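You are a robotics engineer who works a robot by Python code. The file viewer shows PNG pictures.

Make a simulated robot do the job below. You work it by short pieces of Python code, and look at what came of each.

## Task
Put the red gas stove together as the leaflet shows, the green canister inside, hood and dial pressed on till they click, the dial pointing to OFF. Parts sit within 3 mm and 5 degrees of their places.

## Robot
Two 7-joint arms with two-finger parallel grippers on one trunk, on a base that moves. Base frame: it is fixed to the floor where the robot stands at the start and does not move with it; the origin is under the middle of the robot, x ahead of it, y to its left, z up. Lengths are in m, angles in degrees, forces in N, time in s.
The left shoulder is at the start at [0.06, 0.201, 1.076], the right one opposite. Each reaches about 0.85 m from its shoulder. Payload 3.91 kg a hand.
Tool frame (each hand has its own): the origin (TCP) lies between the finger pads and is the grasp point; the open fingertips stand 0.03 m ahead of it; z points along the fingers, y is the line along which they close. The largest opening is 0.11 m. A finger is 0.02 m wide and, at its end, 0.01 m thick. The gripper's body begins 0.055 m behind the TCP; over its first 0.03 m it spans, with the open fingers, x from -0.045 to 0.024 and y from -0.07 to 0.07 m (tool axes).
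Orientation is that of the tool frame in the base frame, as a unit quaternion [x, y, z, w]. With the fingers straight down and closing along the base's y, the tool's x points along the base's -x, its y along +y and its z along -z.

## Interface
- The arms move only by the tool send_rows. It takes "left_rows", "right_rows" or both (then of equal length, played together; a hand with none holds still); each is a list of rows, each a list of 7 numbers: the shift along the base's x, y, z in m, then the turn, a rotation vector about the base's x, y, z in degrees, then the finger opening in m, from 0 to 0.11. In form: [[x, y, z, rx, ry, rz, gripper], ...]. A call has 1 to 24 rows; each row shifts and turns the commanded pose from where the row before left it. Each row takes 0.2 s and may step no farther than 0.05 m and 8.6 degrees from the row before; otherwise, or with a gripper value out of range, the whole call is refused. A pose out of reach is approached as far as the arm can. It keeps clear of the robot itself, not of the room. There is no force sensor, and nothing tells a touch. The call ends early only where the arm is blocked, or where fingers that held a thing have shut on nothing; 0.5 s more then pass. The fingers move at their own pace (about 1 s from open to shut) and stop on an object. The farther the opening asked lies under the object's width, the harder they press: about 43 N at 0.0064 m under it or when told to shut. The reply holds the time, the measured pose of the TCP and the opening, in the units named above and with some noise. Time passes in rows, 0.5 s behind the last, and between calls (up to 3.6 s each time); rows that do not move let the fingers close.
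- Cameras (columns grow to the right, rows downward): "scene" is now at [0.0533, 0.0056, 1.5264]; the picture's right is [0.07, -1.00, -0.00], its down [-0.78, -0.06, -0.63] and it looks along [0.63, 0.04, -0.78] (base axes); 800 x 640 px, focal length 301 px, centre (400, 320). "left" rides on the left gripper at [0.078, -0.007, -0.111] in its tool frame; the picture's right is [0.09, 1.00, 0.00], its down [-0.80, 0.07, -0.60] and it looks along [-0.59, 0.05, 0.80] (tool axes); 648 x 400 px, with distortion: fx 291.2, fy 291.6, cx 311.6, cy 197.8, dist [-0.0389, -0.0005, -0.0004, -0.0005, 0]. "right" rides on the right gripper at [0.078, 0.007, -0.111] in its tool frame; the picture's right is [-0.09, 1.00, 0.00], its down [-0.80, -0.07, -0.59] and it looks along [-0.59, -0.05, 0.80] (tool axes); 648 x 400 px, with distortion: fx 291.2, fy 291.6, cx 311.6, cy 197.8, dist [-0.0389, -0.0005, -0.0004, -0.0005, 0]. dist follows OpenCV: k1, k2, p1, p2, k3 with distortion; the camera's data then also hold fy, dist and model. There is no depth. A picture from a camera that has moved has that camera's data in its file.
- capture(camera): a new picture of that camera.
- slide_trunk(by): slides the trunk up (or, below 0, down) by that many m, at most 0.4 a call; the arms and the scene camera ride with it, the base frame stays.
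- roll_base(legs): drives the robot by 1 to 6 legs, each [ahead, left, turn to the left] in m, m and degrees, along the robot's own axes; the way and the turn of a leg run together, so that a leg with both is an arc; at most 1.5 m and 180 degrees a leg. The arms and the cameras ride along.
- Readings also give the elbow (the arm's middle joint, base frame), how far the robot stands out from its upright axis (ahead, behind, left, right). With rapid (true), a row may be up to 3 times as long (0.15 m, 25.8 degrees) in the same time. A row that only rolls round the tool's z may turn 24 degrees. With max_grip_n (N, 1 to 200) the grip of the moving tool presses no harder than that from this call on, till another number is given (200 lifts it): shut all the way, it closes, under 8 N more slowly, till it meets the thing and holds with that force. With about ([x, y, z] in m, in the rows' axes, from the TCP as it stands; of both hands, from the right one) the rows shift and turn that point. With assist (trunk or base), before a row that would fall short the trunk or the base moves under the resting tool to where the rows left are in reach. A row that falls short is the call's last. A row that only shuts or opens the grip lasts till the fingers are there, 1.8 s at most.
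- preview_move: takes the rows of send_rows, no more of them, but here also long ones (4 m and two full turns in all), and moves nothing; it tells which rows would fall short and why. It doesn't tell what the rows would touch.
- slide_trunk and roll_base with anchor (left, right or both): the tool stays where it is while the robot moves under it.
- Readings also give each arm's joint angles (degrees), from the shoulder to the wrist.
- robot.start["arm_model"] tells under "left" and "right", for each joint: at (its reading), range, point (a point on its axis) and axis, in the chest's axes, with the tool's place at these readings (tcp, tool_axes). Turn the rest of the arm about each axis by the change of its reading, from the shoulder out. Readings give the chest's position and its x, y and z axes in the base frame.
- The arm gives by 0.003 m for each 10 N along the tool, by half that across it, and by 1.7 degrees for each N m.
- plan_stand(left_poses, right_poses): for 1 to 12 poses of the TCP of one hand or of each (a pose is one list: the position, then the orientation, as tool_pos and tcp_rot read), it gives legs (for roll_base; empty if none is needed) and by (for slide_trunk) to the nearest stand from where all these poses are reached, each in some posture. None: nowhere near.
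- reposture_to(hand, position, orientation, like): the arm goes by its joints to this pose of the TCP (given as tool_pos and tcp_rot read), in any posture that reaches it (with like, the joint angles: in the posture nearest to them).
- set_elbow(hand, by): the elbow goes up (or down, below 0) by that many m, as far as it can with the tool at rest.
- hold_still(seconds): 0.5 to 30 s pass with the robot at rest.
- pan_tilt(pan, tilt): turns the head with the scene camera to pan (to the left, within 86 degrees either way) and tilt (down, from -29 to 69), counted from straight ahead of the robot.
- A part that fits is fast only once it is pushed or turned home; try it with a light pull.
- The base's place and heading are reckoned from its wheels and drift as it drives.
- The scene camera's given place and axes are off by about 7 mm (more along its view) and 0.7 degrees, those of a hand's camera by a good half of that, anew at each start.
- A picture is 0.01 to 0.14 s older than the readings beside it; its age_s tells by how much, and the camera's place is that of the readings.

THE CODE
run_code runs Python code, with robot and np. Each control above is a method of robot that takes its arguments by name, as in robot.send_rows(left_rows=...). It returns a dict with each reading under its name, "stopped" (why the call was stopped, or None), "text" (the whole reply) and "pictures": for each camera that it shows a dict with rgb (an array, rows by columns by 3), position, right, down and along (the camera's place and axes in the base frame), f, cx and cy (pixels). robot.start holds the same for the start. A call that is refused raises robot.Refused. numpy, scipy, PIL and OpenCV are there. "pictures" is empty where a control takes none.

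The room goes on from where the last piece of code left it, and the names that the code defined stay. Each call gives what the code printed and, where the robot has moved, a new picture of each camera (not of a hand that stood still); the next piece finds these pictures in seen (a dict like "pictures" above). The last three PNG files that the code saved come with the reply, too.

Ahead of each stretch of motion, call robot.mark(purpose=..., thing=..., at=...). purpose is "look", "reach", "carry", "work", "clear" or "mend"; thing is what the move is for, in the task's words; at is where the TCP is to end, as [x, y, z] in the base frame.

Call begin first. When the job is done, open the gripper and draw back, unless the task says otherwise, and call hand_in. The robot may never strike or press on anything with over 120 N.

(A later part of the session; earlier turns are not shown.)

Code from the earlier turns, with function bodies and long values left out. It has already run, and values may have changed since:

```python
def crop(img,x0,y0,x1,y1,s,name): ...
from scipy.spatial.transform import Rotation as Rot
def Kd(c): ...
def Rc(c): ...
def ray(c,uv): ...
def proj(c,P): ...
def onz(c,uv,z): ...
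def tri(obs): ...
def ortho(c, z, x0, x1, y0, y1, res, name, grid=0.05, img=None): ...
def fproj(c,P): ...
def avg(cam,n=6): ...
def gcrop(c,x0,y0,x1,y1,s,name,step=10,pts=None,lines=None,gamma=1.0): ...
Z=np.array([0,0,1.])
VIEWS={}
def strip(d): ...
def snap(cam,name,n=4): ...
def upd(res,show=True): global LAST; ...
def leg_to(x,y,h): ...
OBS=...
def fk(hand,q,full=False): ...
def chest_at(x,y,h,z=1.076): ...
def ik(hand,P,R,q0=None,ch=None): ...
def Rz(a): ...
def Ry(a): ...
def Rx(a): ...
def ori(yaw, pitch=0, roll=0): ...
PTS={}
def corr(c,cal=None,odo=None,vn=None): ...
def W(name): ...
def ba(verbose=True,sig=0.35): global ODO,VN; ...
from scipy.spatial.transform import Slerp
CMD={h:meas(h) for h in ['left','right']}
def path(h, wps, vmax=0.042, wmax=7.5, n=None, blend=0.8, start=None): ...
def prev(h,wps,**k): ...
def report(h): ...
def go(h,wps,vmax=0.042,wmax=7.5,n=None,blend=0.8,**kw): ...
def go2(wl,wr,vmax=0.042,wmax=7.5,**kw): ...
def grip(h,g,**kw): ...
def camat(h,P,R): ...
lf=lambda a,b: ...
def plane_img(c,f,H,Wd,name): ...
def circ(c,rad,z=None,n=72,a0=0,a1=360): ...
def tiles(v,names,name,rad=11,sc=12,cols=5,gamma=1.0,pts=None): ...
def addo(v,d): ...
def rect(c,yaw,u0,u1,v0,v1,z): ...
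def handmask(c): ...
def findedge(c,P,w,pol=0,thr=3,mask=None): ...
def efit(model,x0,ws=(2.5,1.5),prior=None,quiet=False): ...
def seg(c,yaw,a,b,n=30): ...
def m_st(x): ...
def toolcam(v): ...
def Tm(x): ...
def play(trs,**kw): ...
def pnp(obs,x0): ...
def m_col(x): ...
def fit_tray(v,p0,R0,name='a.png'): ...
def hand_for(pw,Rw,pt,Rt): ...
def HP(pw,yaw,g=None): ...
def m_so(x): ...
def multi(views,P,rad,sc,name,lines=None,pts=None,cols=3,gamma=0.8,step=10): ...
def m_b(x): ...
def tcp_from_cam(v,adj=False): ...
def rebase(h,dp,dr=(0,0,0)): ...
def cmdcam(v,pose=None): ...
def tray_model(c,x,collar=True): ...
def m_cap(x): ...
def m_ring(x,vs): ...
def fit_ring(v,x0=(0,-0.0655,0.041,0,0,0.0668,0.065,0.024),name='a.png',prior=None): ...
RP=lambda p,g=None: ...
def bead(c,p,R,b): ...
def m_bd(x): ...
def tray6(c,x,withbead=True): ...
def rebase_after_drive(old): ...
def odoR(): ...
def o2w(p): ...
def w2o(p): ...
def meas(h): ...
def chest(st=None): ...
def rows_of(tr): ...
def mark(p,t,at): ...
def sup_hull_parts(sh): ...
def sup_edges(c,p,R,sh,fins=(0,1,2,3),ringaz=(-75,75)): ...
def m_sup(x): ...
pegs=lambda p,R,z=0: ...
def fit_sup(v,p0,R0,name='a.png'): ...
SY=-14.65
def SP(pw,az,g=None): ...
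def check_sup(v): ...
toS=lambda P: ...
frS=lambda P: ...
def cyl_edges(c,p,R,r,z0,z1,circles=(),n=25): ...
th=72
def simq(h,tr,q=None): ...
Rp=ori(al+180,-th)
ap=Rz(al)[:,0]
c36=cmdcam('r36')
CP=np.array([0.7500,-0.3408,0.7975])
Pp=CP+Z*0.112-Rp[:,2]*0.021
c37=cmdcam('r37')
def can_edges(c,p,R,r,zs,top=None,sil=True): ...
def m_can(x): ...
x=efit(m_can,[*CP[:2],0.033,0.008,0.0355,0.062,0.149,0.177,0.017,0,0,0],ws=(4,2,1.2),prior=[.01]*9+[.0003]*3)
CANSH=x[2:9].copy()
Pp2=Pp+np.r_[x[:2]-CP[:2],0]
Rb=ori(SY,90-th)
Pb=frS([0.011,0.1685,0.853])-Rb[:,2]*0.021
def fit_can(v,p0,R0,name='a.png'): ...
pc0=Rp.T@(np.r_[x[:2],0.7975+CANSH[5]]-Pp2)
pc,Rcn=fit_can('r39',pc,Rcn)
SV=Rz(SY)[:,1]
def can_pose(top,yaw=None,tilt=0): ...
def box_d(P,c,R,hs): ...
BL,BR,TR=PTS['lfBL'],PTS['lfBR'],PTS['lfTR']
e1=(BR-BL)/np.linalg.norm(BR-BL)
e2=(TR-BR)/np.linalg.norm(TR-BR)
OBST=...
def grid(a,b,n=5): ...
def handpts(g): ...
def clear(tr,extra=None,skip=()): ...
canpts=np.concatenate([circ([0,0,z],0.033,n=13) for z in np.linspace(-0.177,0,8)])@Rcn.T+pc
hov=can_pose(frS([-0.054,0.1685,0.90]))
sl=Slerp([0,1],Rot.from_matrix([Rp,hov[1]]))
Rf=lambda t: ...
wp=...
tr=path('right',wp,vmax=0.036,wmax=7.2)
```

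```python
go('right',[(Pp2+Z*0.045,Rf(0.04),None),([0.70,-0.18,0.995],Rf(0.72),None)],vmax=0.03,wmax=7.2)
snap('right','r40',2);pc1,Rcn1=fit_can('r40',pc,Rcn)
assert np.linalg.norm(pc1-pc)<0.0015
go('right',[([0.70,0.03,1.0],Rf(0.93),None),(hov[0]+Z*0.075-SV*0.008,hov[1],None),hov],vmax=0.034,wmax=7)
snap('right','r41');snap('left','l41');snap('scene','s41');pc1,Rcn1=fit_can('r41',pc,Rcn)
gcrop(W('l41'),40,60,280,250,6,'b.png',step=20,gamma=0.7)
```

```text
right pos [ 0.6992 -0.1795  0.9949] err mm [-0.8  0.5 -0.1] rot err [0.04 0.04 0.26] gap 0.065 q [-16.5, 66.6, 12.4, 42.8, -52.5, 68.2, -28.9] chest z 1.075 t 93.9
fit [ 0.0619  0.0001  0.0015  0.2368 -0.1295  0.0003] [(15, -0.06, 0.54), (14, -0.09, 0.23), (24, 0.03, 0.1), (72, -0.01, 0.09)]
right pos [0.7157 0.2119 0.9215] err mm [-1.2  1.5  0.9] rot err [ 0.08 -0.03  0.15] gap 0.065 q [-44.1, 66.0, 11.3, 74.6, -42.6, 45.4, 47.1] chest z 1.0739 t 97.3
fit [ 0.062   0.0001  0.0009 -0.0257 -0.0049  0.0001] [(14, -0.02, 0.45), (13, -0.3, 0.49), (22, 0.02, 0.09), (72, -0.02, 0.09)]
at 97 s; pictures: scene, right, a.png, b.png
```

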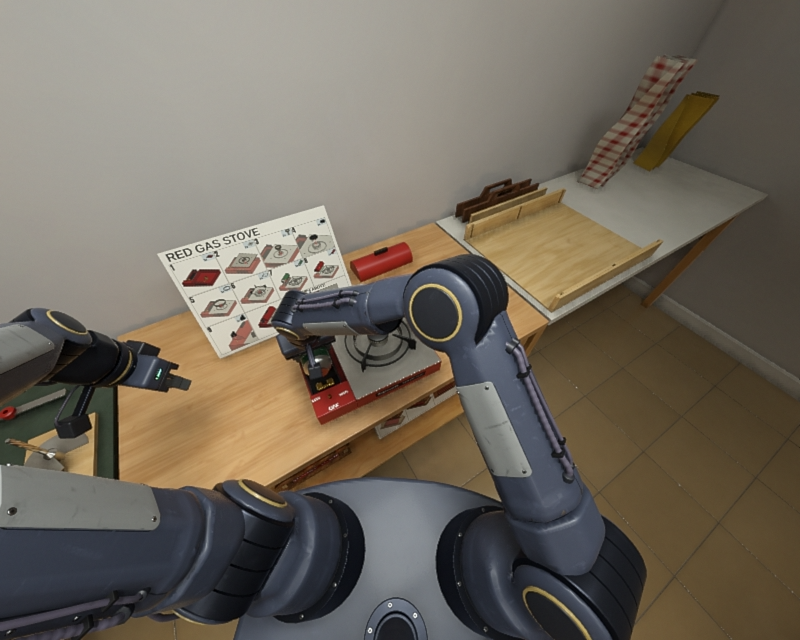

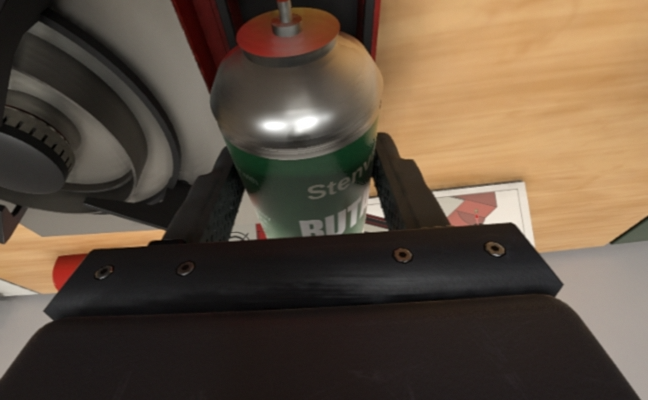

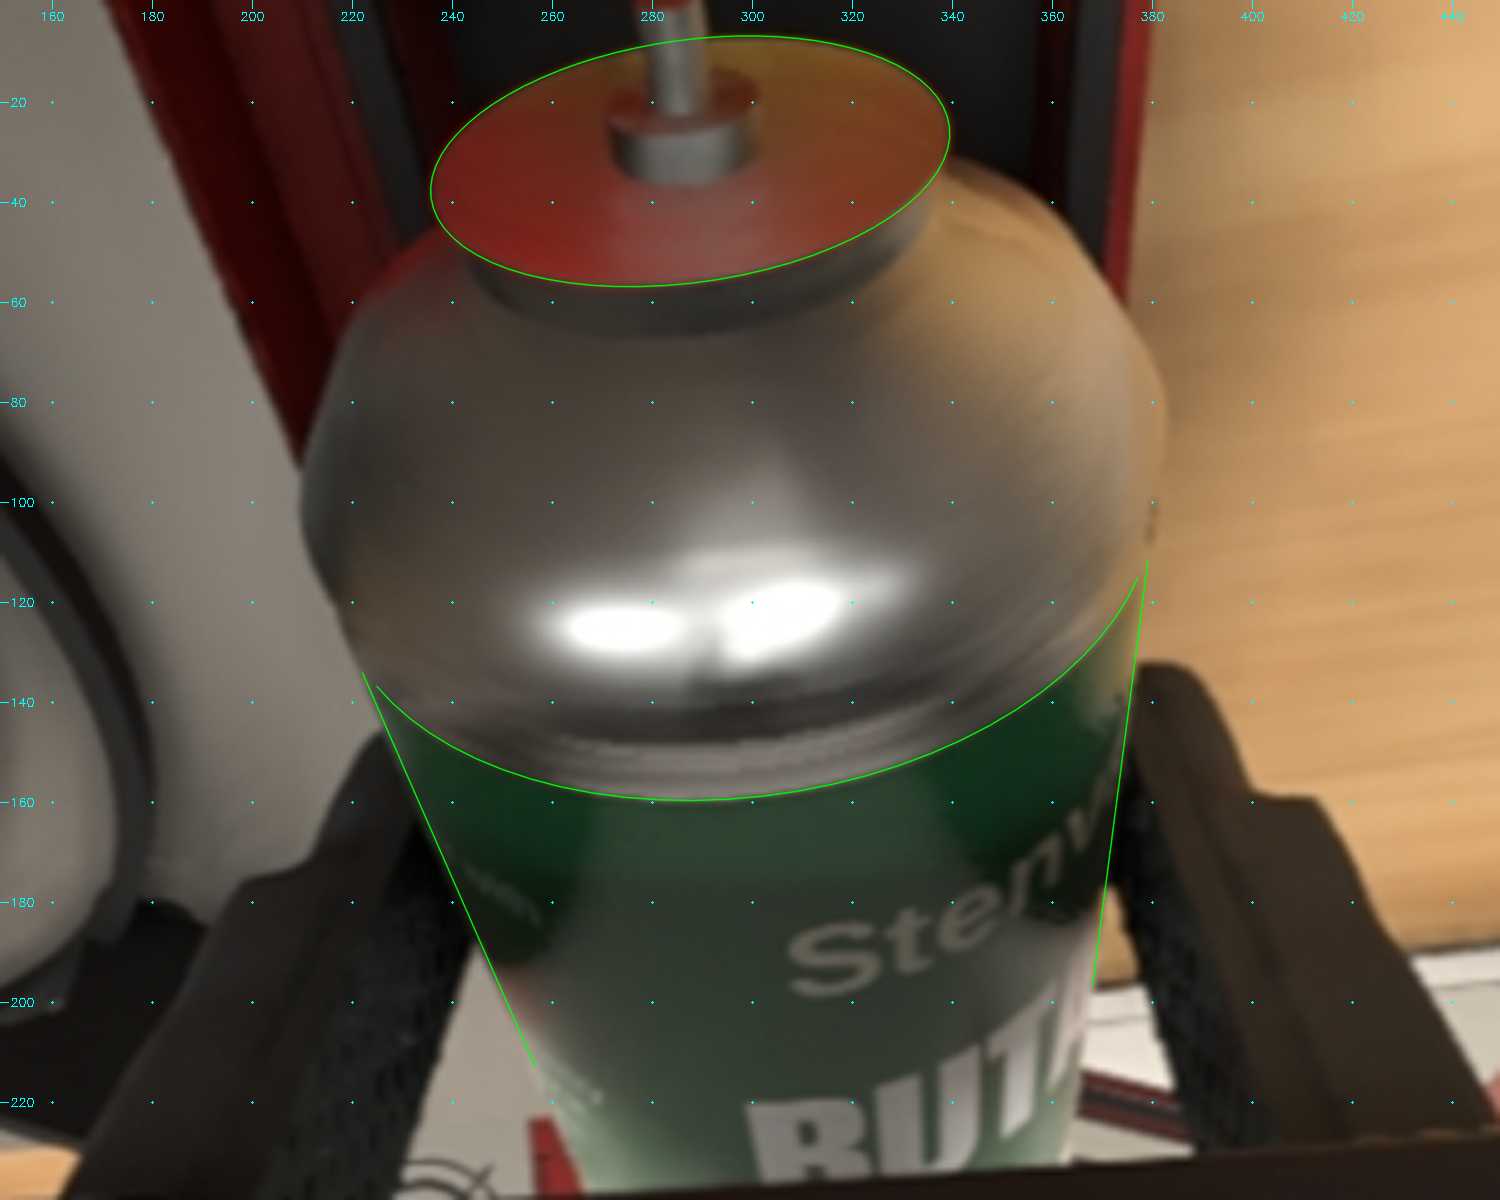

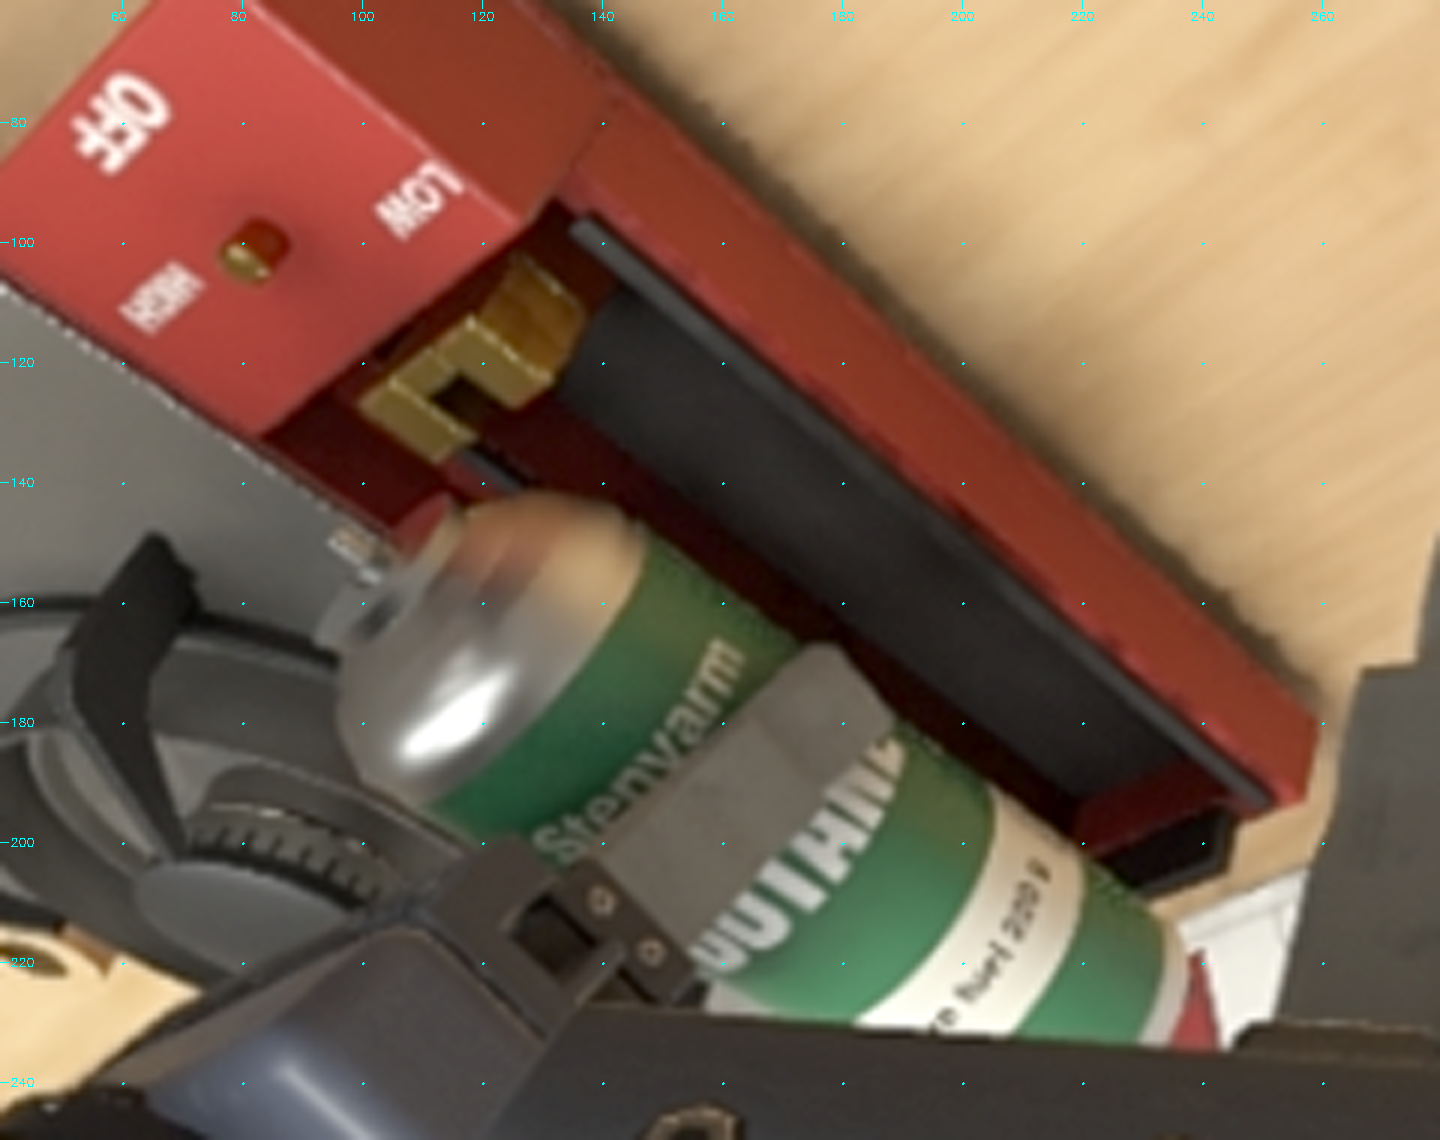

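```python
addo('l41',{'2boxBL':(126.5,97),'2boxBR':(82.5,132.3),'brR_BR':(112.3,136.8),'brL_BL':(131.5,122.5),'brL_BR':(125,128),'railLf':(135.8,96.3),'railLb':(251,193.5),'wallBL':(257,192.8),'tabTL':(244.3,204.8),'2spindle':(80.3,103.2)})
ba(verbose=None)
cl=W('l41');print({k:np.round(fproj(cl,PTS[k])[0]-OBS[k]['l41'],1).tolist() for k in OBS if 'l41' in OBS[k]})
def bay_edges(c,d=np.zeros(4)):
    T=lambda P:(np.array(P)-[0,0.1685,0])@Rz(SY+d[3]).T+frS([d[0],0.1685+d[1],d[2]])
    grey=lambda G:abs(G[...,2]);red=lambda G:abs(G[...,0]-G[...,1])
    return [(c,T(np.linspace([-0.07,0.1151,0.8585],[0.05,0.1151,0.8585],40)),grey),(c,T(np.linspace([-0.07,0.2114,0.8364],[0.0,0.2114,0.8364],30)),grey),
            (c,T(circ([0,0,0.8875],0.0285,a0=-80,a1=20)))]
cr=cmdcam('r41');d=efit(lambda x:bay_edges(cr,x),np.zeros(4),ws=(5,2,1.2),prior=[.001,.003,.001,.15])
P,R=CMD['right'];top=toS(P+R@pc)-d[:3];print('right says',top)
def m_c(x):
    R=Rz(SY+x[3])@Ry(x[4]-90);p=frS(x[:3])-R[:,2]*CANSH[5]
    o=cyl_edges(cl,p,R,0.0326,0.012,0.147,[CANSH[4],x[5],x[6],x[7]],n=60)
    return o
xl=efit(m_c,[*top,0,0,CANSH[3],CANSH[2],CANSH[1]],ws=(4,2,1.2),prior=[.003,.0005,.003,.2,1,.01,.01,.01])
R=Rz(SY+xl[3])@Ry(xl[4]-90);p=frS(xl[:3])-R[:,2]*CANSH[5]
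gcrop(cl,80,110,270,245,8,'b.png',step=20,gamma=0.7,lines=[k[1] for k in m_c(xl)]+[circ([0,0,CANSH[5]],0.017)@R.T+p,circ([0,0,0],0.0326)@R.T+p])
gcrop(cr,0,0,648,270,2.5,'a.png',step=0,gamma=0.7,lines=[k[1] for k in bay_edges(cr,d)])
for k in['brR_BR','brL_BL','tabFR','tabFL','floorBL','tabTL']:print(k,toS(PTS[k]))
```

```text
cost 97.78035665323019 n 280
scene [ 7.  -0.2  7. ] [-0.12  0.32  0.35] +- [1.6 1.9 1. ] [0.14 0.11 0.08]
left [-2.6 -1.6 -4.3] [-0.01 -0.34 -0.19] +- [0.3 0.3 0.4] [0.08 0.07 0.06]
right [2.6 1.1 6.2] [-0.02  0.04  0.06] +- [0.3 0.3 0.4] [0.1  0.07 0.06]
{0: (array([-4.1,  0.3]), np.float64(0.31)), 2: (array([-3.5, -2.9]), np.float64(-0.79))}
{'2spindle': [0.1, 0.2], '2boxBR': [-0.2, -0.3], '2boxBL': [-0.2, -0.0], 'brR_BR': [-0.1, -0.2], 'brL_BR': [-0.1, -0.3], 'brL_BL': [0.3, 0.3], 'wallBL': [-0.0, 0.1], 'railLb': [0.1, 0.4], 'tabTL': [0.2, -0.1], 'railLf': [-0.0, 0.2]}
fit [ 0.01    0.0005  0.0022 -2.4059] [(22, 0.06, 0.7), (5, 0.25, 0.63), (49, 0.02, 0.09)]
right says [-0.064   0.168   0.8978]
fit [-0.0616  0.1652  0.8965 -0.0638 -0.6214  0.0645  0.0415  0.0113] [(23, 0.52, 0.73), (57, -0.07, 0.15), (24, 0.03, 0.54), (10, 0.16, 0.67), (15, 0.05, 0.24), (1, -0.0, 0.0)]
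brR_BR [-0.0552  0.1487  0.8593]
brL_BL [-0.0551  0.1884  0.8589]
tabFR [0.1251 0.1445 0.8365]
tabFL [0.1239 0.193  0.8363]
floorBL [0.1231 0.2028 0.8143]
tabTL [0.1301 0.1931 0.855 ]
at 97 s; pictures: b.png, a.png
```

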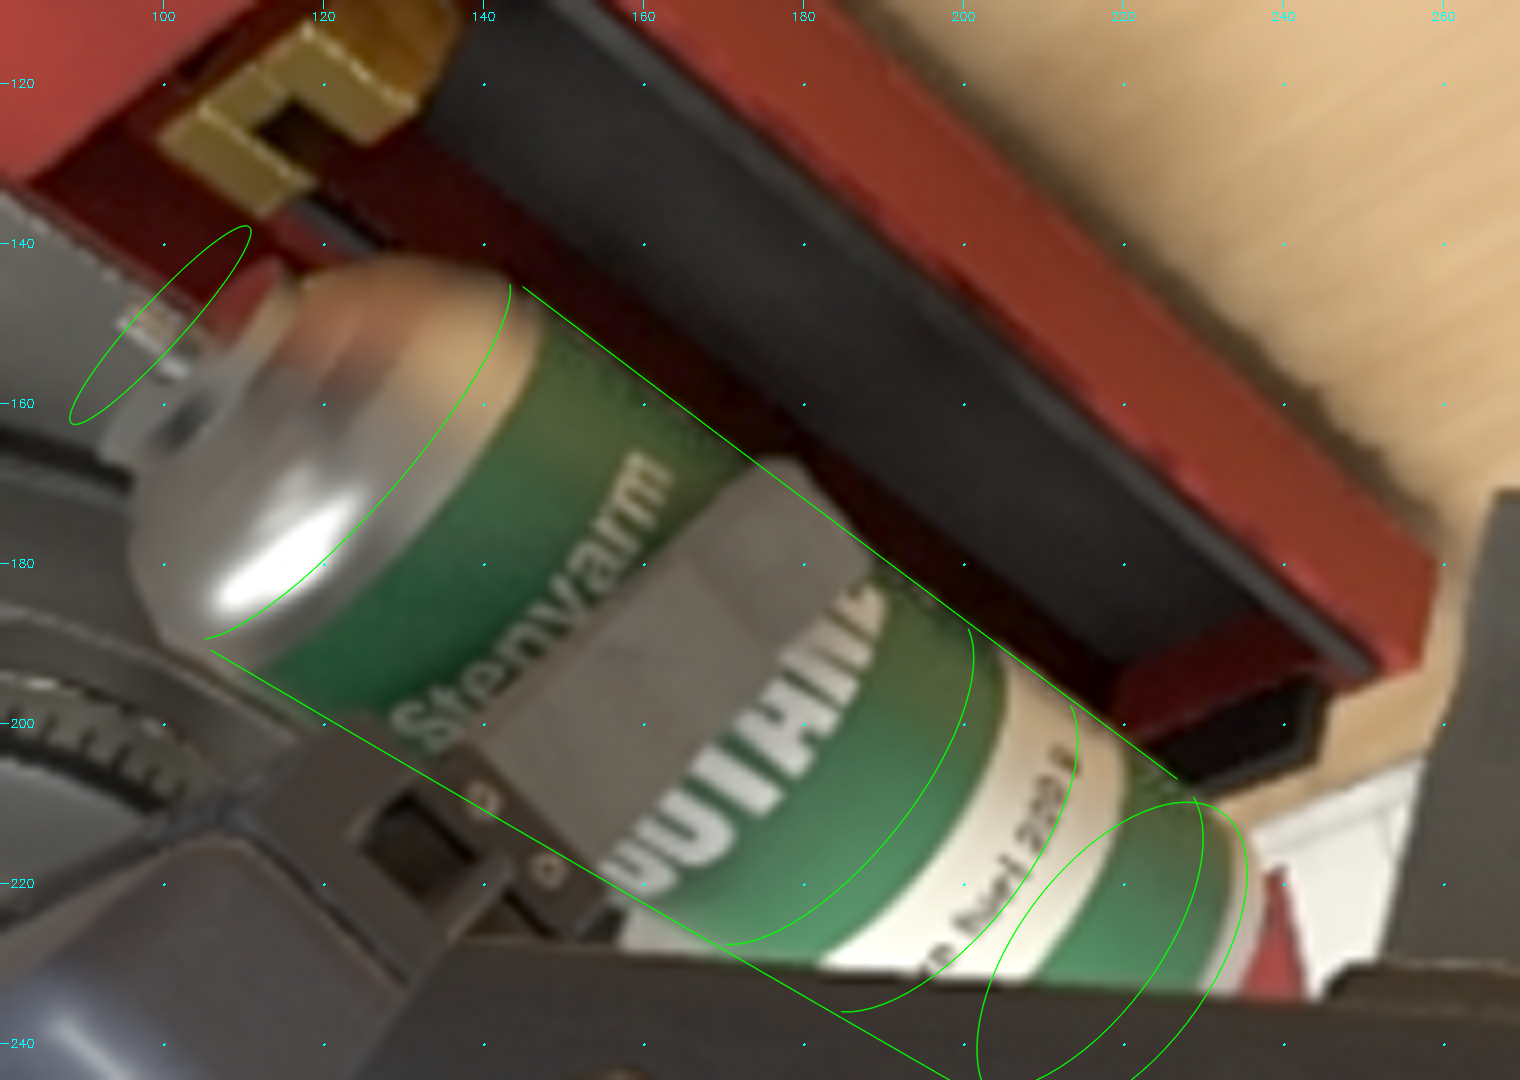

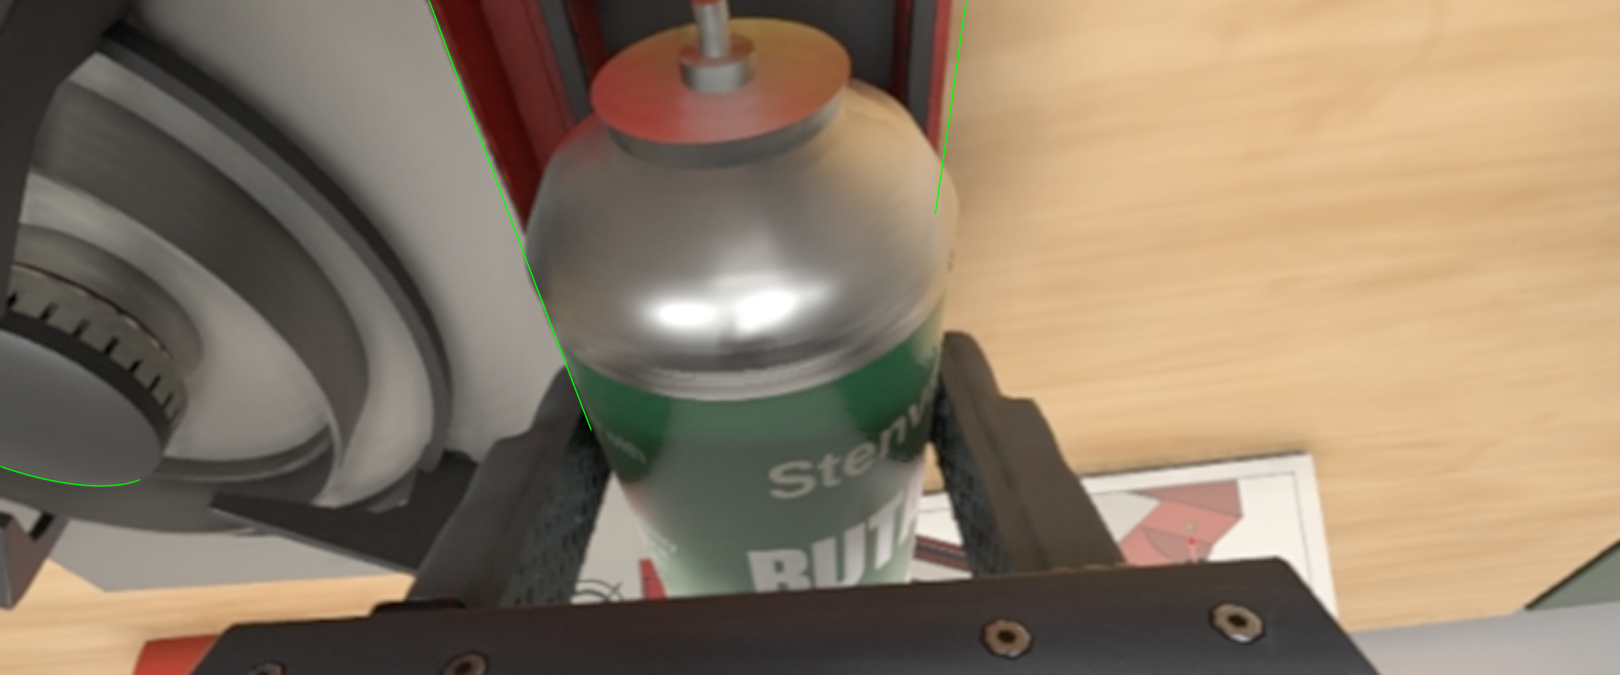

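```python
def bay_edges(c,d=np.zeros(4)):
    T=lambda P:(np.array(P)-[0,0.1685,0])@Rz(SY+d[3]).T+frS([d[0],0.1685+d[1],d[2]])
    grey=lambda G:abs(G[...,2])
    return [(c,T(np.linspace([-0.07,0.1151,0.8585],[0.0,0.1151,0.8585],40)),grey),(c,T(np.linspace([-0.07,0.2114,0.8364],[-0.01,0.2114,0.8364],30)),grey)]
d=efit(lambda x:bay_edges(cr,[0,x[0],0,0]),[0.],ws=(6,3,1.5))
print(fproj(cr,[PTS['lfBL']+SV*d[0],PTS['2trBL']+SV*d[0]]))
P,R=CMD['right'];top=toS(P+R@pc)-[0,d[0],0];print('right says',top)
def m_c(x):
    R=Rz(SY+x[3])@Ry(x[4]-90);p=frS(x[:3])-R[:,2]*CANSH[5]
    o=cyl_edges(cl,p,R,0.0326,0.012,0.147,[CANSH[4],x[5],x[6],x[7]],n=60)
    return [(cl,o[0][1][-8:])]+o[1:]
xl=efit(m_c,[*top,0,0,CANSH[3],CANSH[2],CANSH[1]],ws=(3,2,1.2),prior=[.003,.0002,.003,.1,1,.01,.01,.01])
R=Rz(SY+xl[3])@Ry(xl[4]-90);p=frS(xl[:3])-R[:,2]*CANSH[5]
gcrop(cl,80,110,270,245,8,'b.png',step=20,gamma=0.7,lines=[k[1] for k in m_c(xl)]+[circ([0,0,CANSH[5]],0.017)@R.T+p,circ([0,0,0],0.0326)@R.T+p])
gcrop(cr,0,0,648,270,2.5,'a.png',step=0,gamma=0.7,lines=[k[1] for k in bay_edges(cr,[0,d[0],0,0])],pts=[PTS['lfBL']+SV*d[0],PTS['2trBL']+SV*d[0]])
```

```text
fit [0.0018] [(29, 0.0, 0.11), None]
[[526.1888 180.5459]
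 [ 40.9783 235.9048]]
right says [-0.054   0.1667  0.9   ]
fit [-0.0564  0.1667  0.8987  0.0024 -0.2809  0.063   0.037   0.011 ] [(4, -0.61, 0.72), (56, 0.04, 0.16), (30, -0.0, 0.09), (19, -0.01, 0.1), (15, 0.01, 0.06), None]
at 97 s; pictures: b.png, a.png
```

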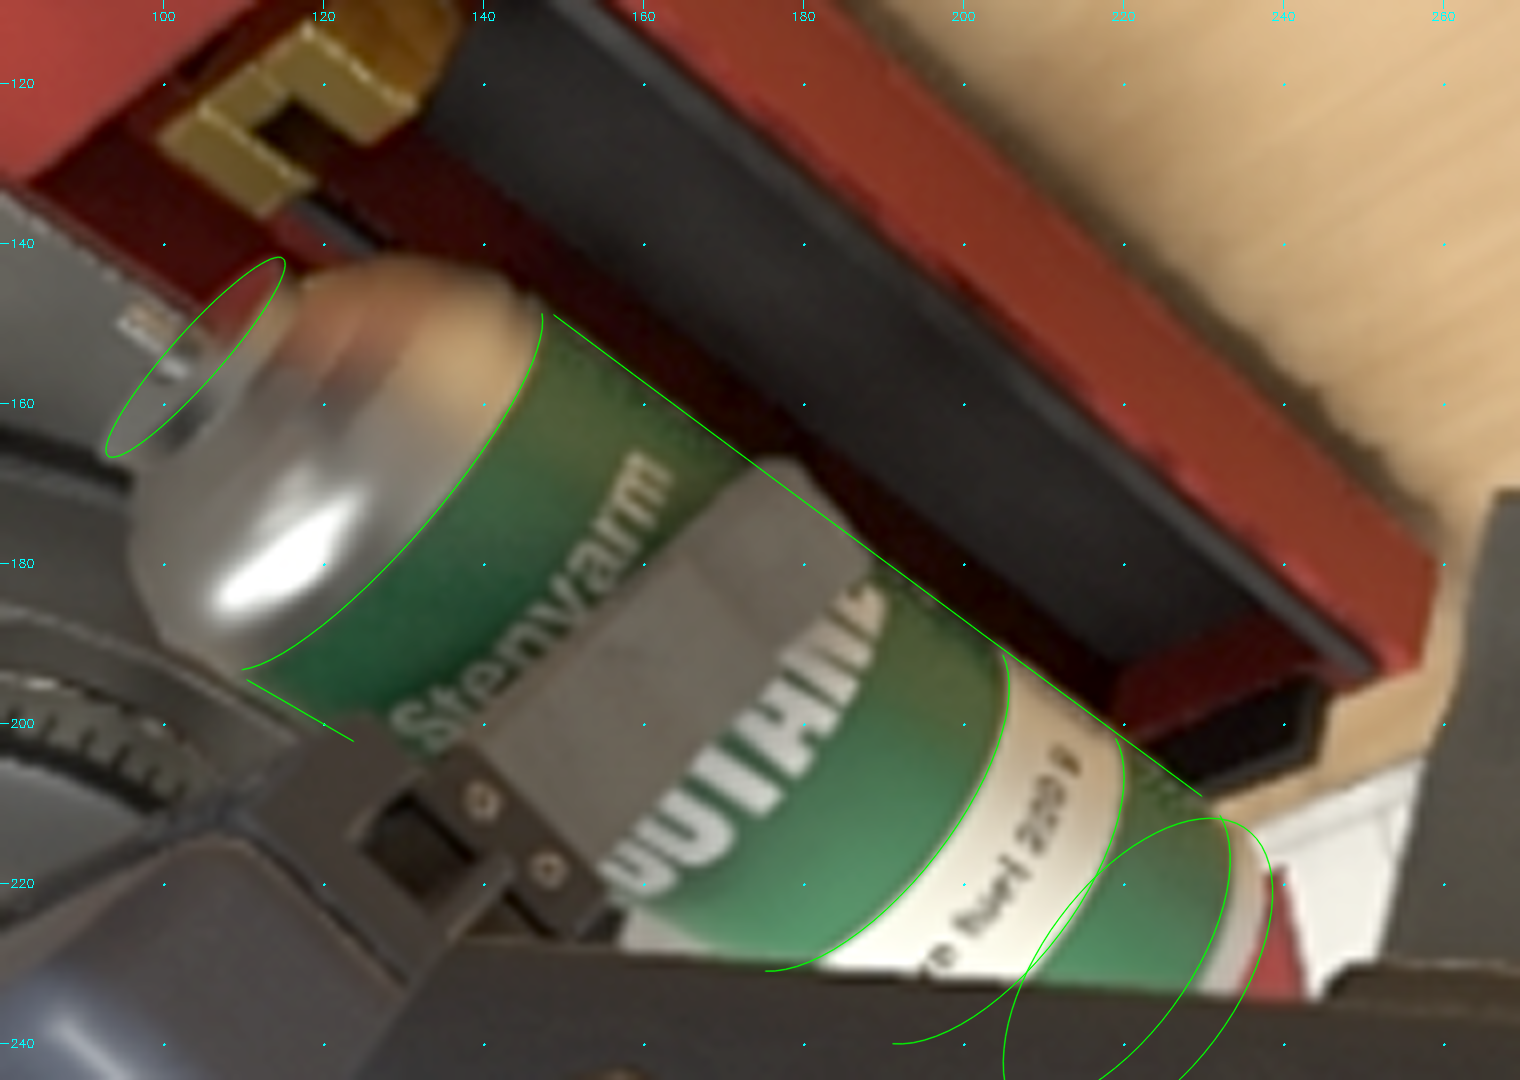

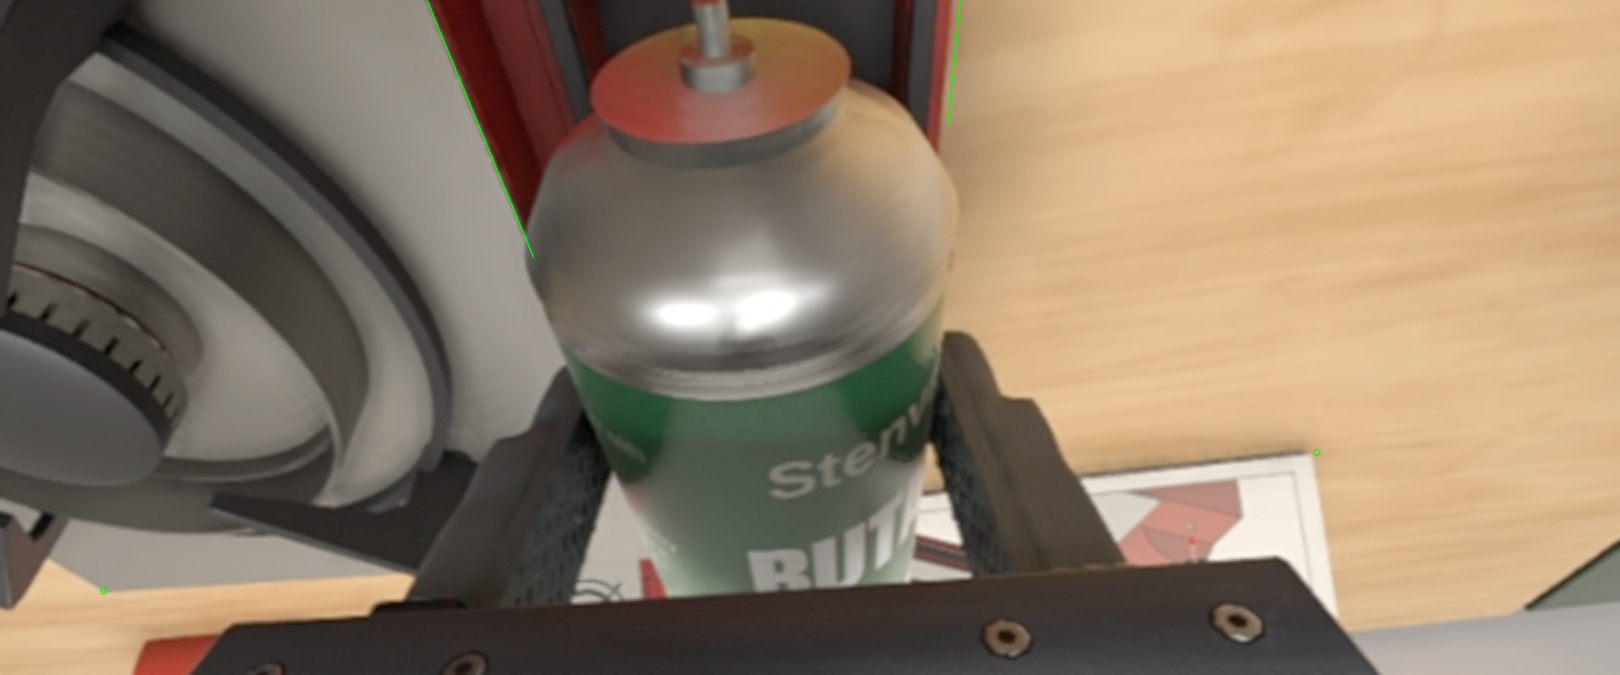

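```python
gcrop(W('l41'),0,0,648,400,2,'a.png',step=0,gamma=0.8)
gcrop(W('r41'),0,0,648,400,2,'b.png',step=0,gamma=0.8)
gcrop(W('s41'),200,150,600,470,3,'c.png',step=0,gamma=0.8)
print([k for k in VIEWS])
```

```text
['s0', 'l0', 'r0', 's1', 'l1', 'r1', 'l2', 's2', 'r2', 'l3', 's3', 'r3', 'l4', 'l5', 's5', 'r5', 'l6', 'l7', 'l8', 'l9', 's9', 'r9', 'l10', 's10', 'r10', 'l11', 's11', 'r11', 'l12', 's12', 'r12', 'r13', 'r14', 'l14', 's14', 'r15', 'l15', 's15', 'r16', 'l16', 's16', 'r17', 'l17', 'r18', 'l18', 's18', 'r19', 'r20', 's20', 'r21', 'l21', 's21', 'r22', 'l22', 'r23', 'l23', 'r24', 'l24', 's24', 'r25', 'r26', 'l26', 's26', 'r27', 'l27', 'r28', 'l28', 's28', 'r29', 'l29', 's29', 'l30', 's30', 'r30', 'l31', 'l32', 'l33', 's33', 'r33', 'l34', 'l35', 'r35', 's35', 'l36', 'r36', 's36', 'r37', 'r38', 'r39', 'l39', 'r40', 'r41', 'l41', 's41']
at 97 s; pictures: a.png, b.png, c.png
```

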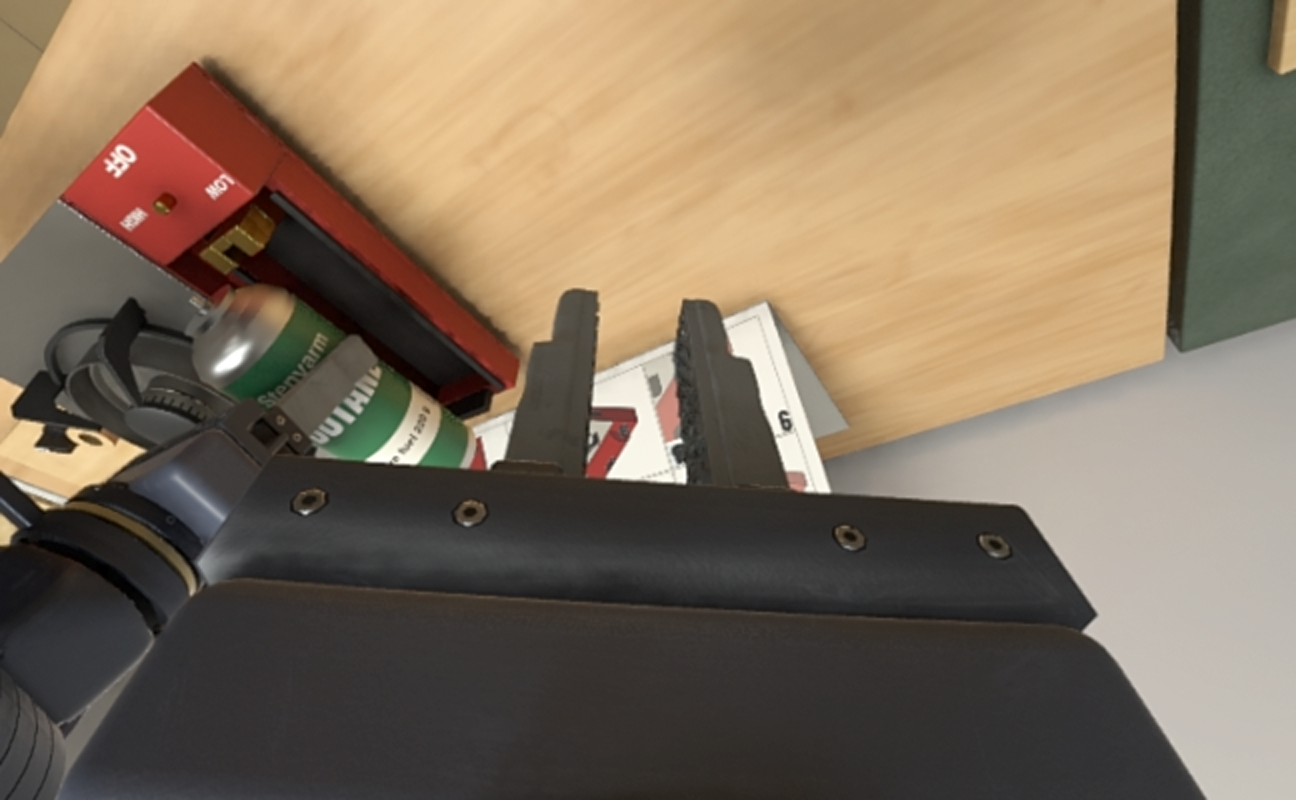

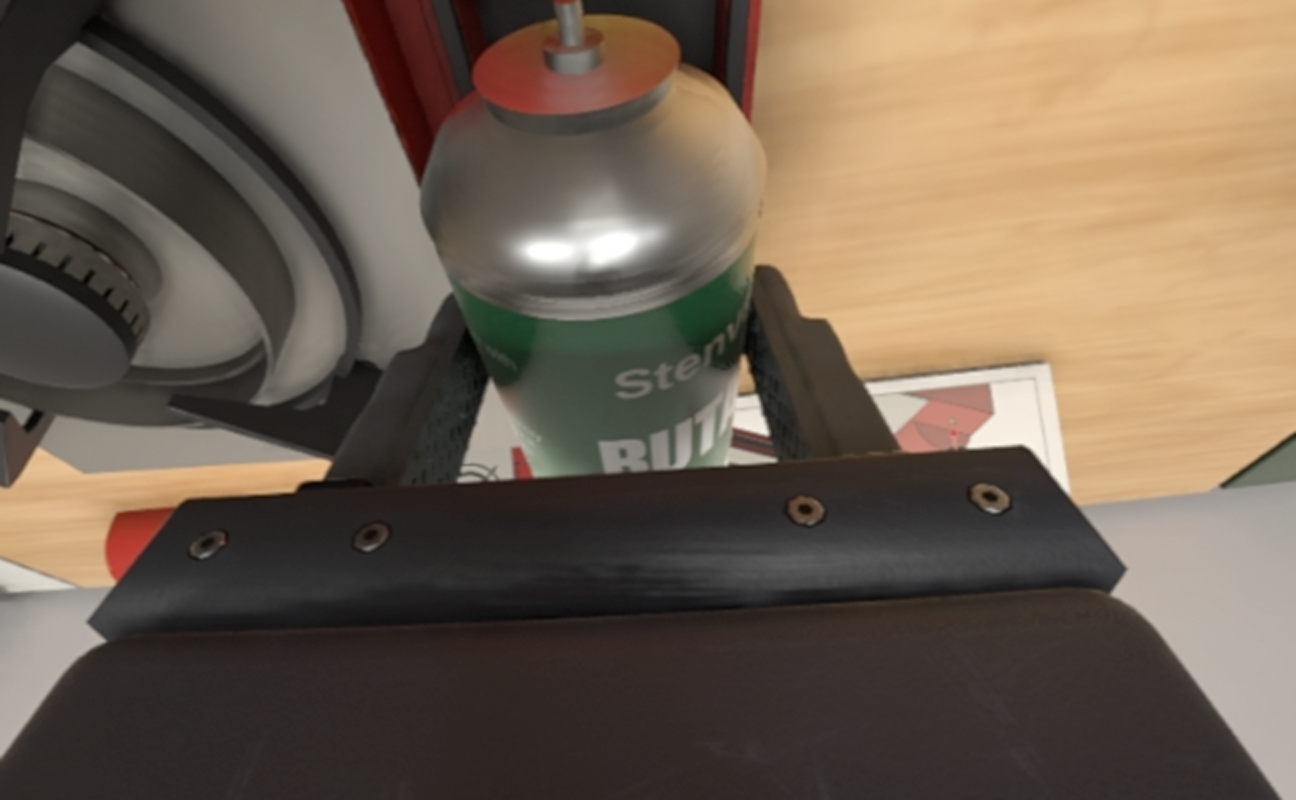

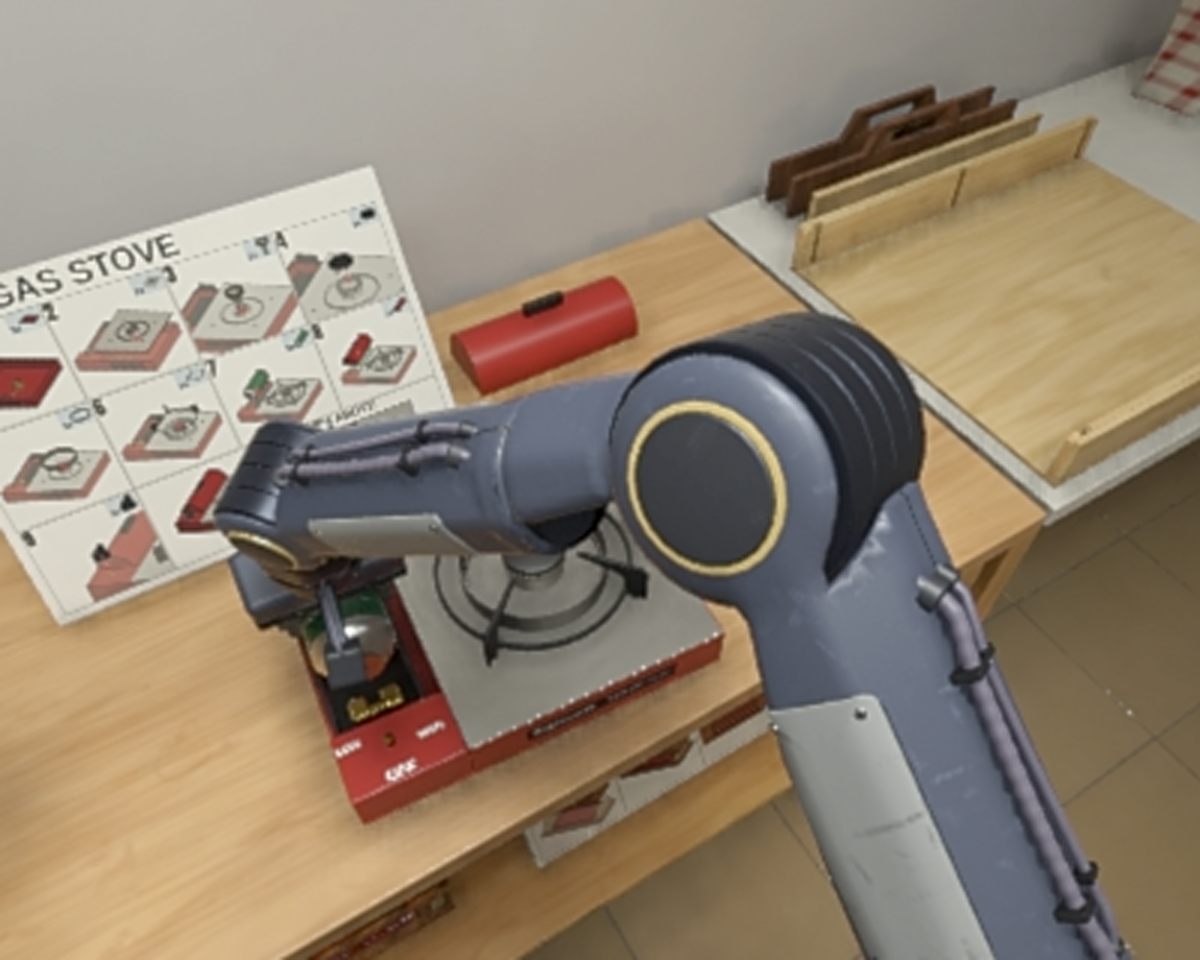

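```python
w0=can_pose(frS([-0.0513,0.1699,0.893]));w1=can_pose(frS([-0.0513,0.1699,0.881]));w2=can_pose(frS([-0.0513,0.1699,0.855]))
mark('carry','green canister',w2[0])
go('right',[w0,w1],vmax=0.006)
snap('left','l42');snap('right','r42')
cl=dict(W('l41'));cl['rgb']=VIEWS['l42']['rgb']
gcrop(cl,40,40,280,250,5,'a.png',step=20,gamma=0.7)
```

```text
right pos [0.7191 0.2124 0.9024] err mm [-0.8  1.3  0.8] rot err [-0.26  0.01  0.09] gap 0.065 q [-44.4, 68.4, 10.2, 73.9, -43.3, 43.5, 47.8] chest z 1.0739 t 98.6
at 99 s; pictures: scene, right, a.png
```

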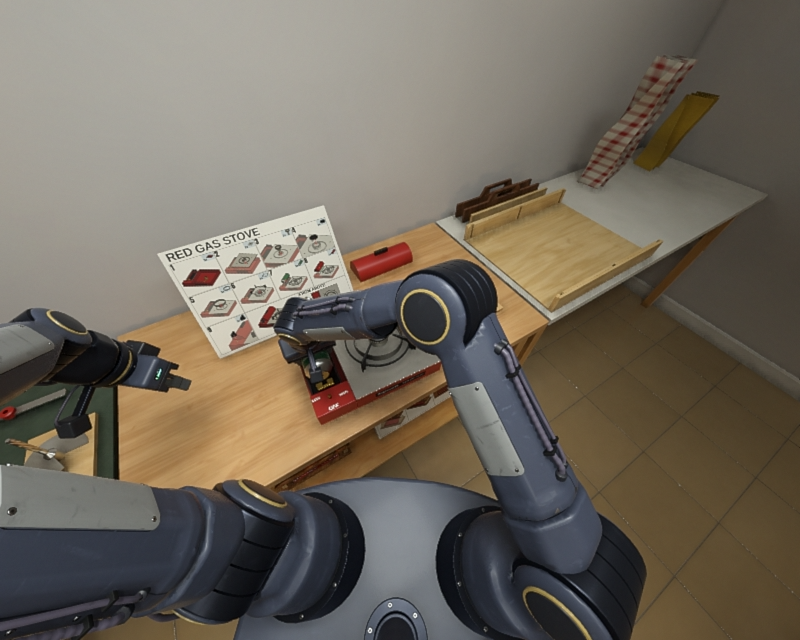

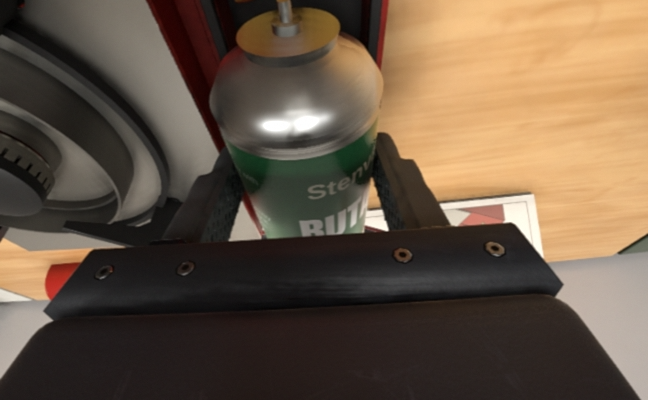

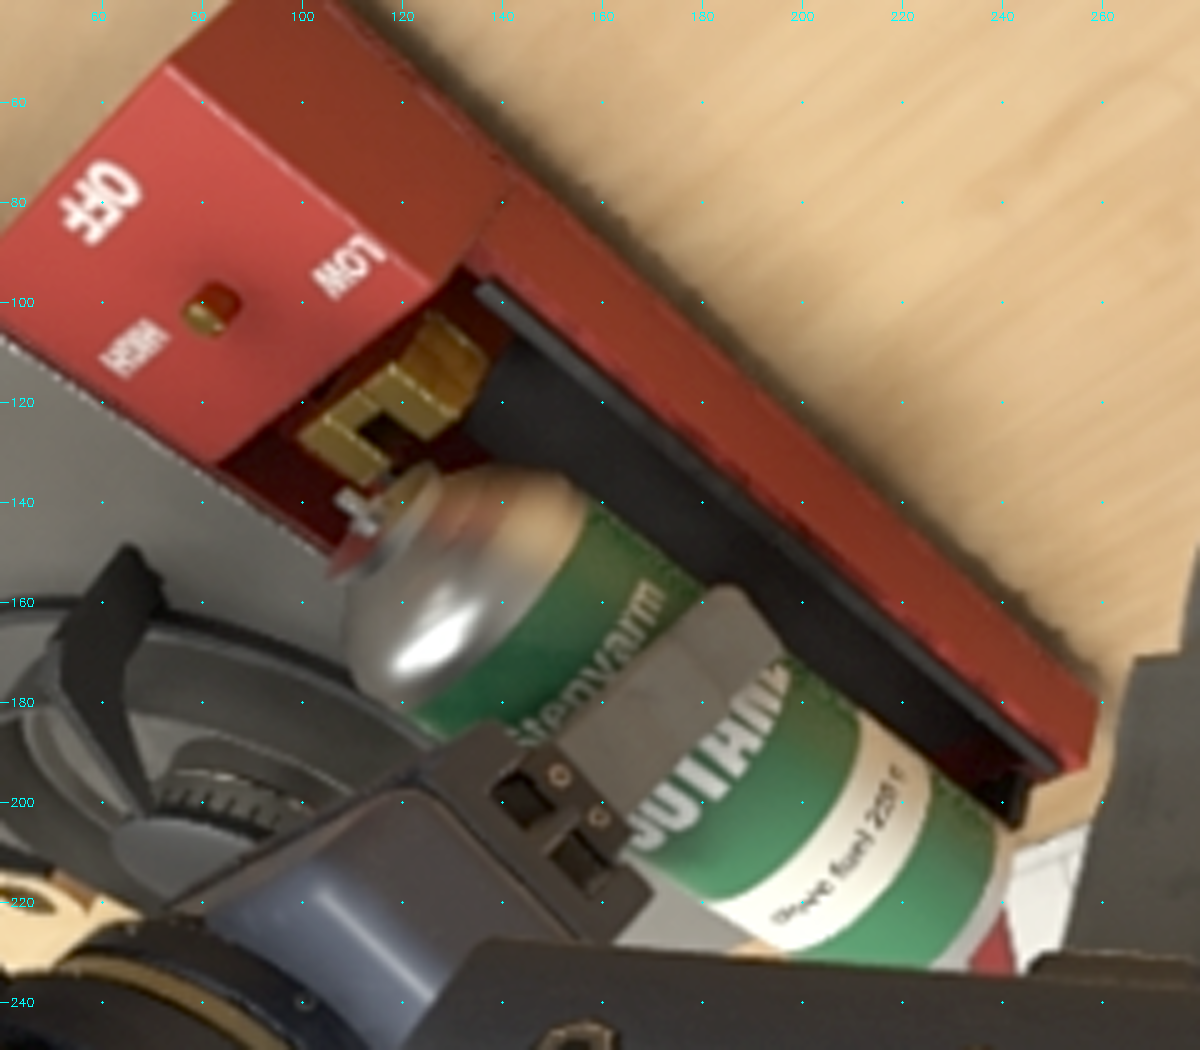

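```python
p1,R1=fit_can('r42',pc,Rcn,'b.png');print((p1-pc)*1000,np.degrees(Rot.from_matrix(R1@Rcn.T).as_rotvec()))
x=efit(m_c,[-0.0537,0.1685,0.880,0,0,0.0381,0.064,0.011],ws=(4,2.5,1.5))
gcrop(cl,80,80,260,250,6,'a.png',step=20,gamma=0.7,lines=[k[1] for k in m_c(x)])
```

```text
fit [ 0.062   0.0002  0.0006  0.4049 -0.2104 -0.    ] [(14, -0.08, 0.15), (13, -0.45, 0.65), (23, 0.01, 0.09), (70, 0.02, 0.12)]
[ 0.0787  0.0766 -0.7379] [ 0.1267 -0.211   0.3843]
fit [-0.0548  0.1735  0.884  -0.3043 -0.2968  0.0389  0.0645  0.011 ] [(6, -0.02, 0.18), (52, -0.03, 0.11), (30, 0.01, 0.07), (22, 0.0, 0.06), (30, 0.01, 0.04), None]
at 99 s; pictures: b.png, a.png
```

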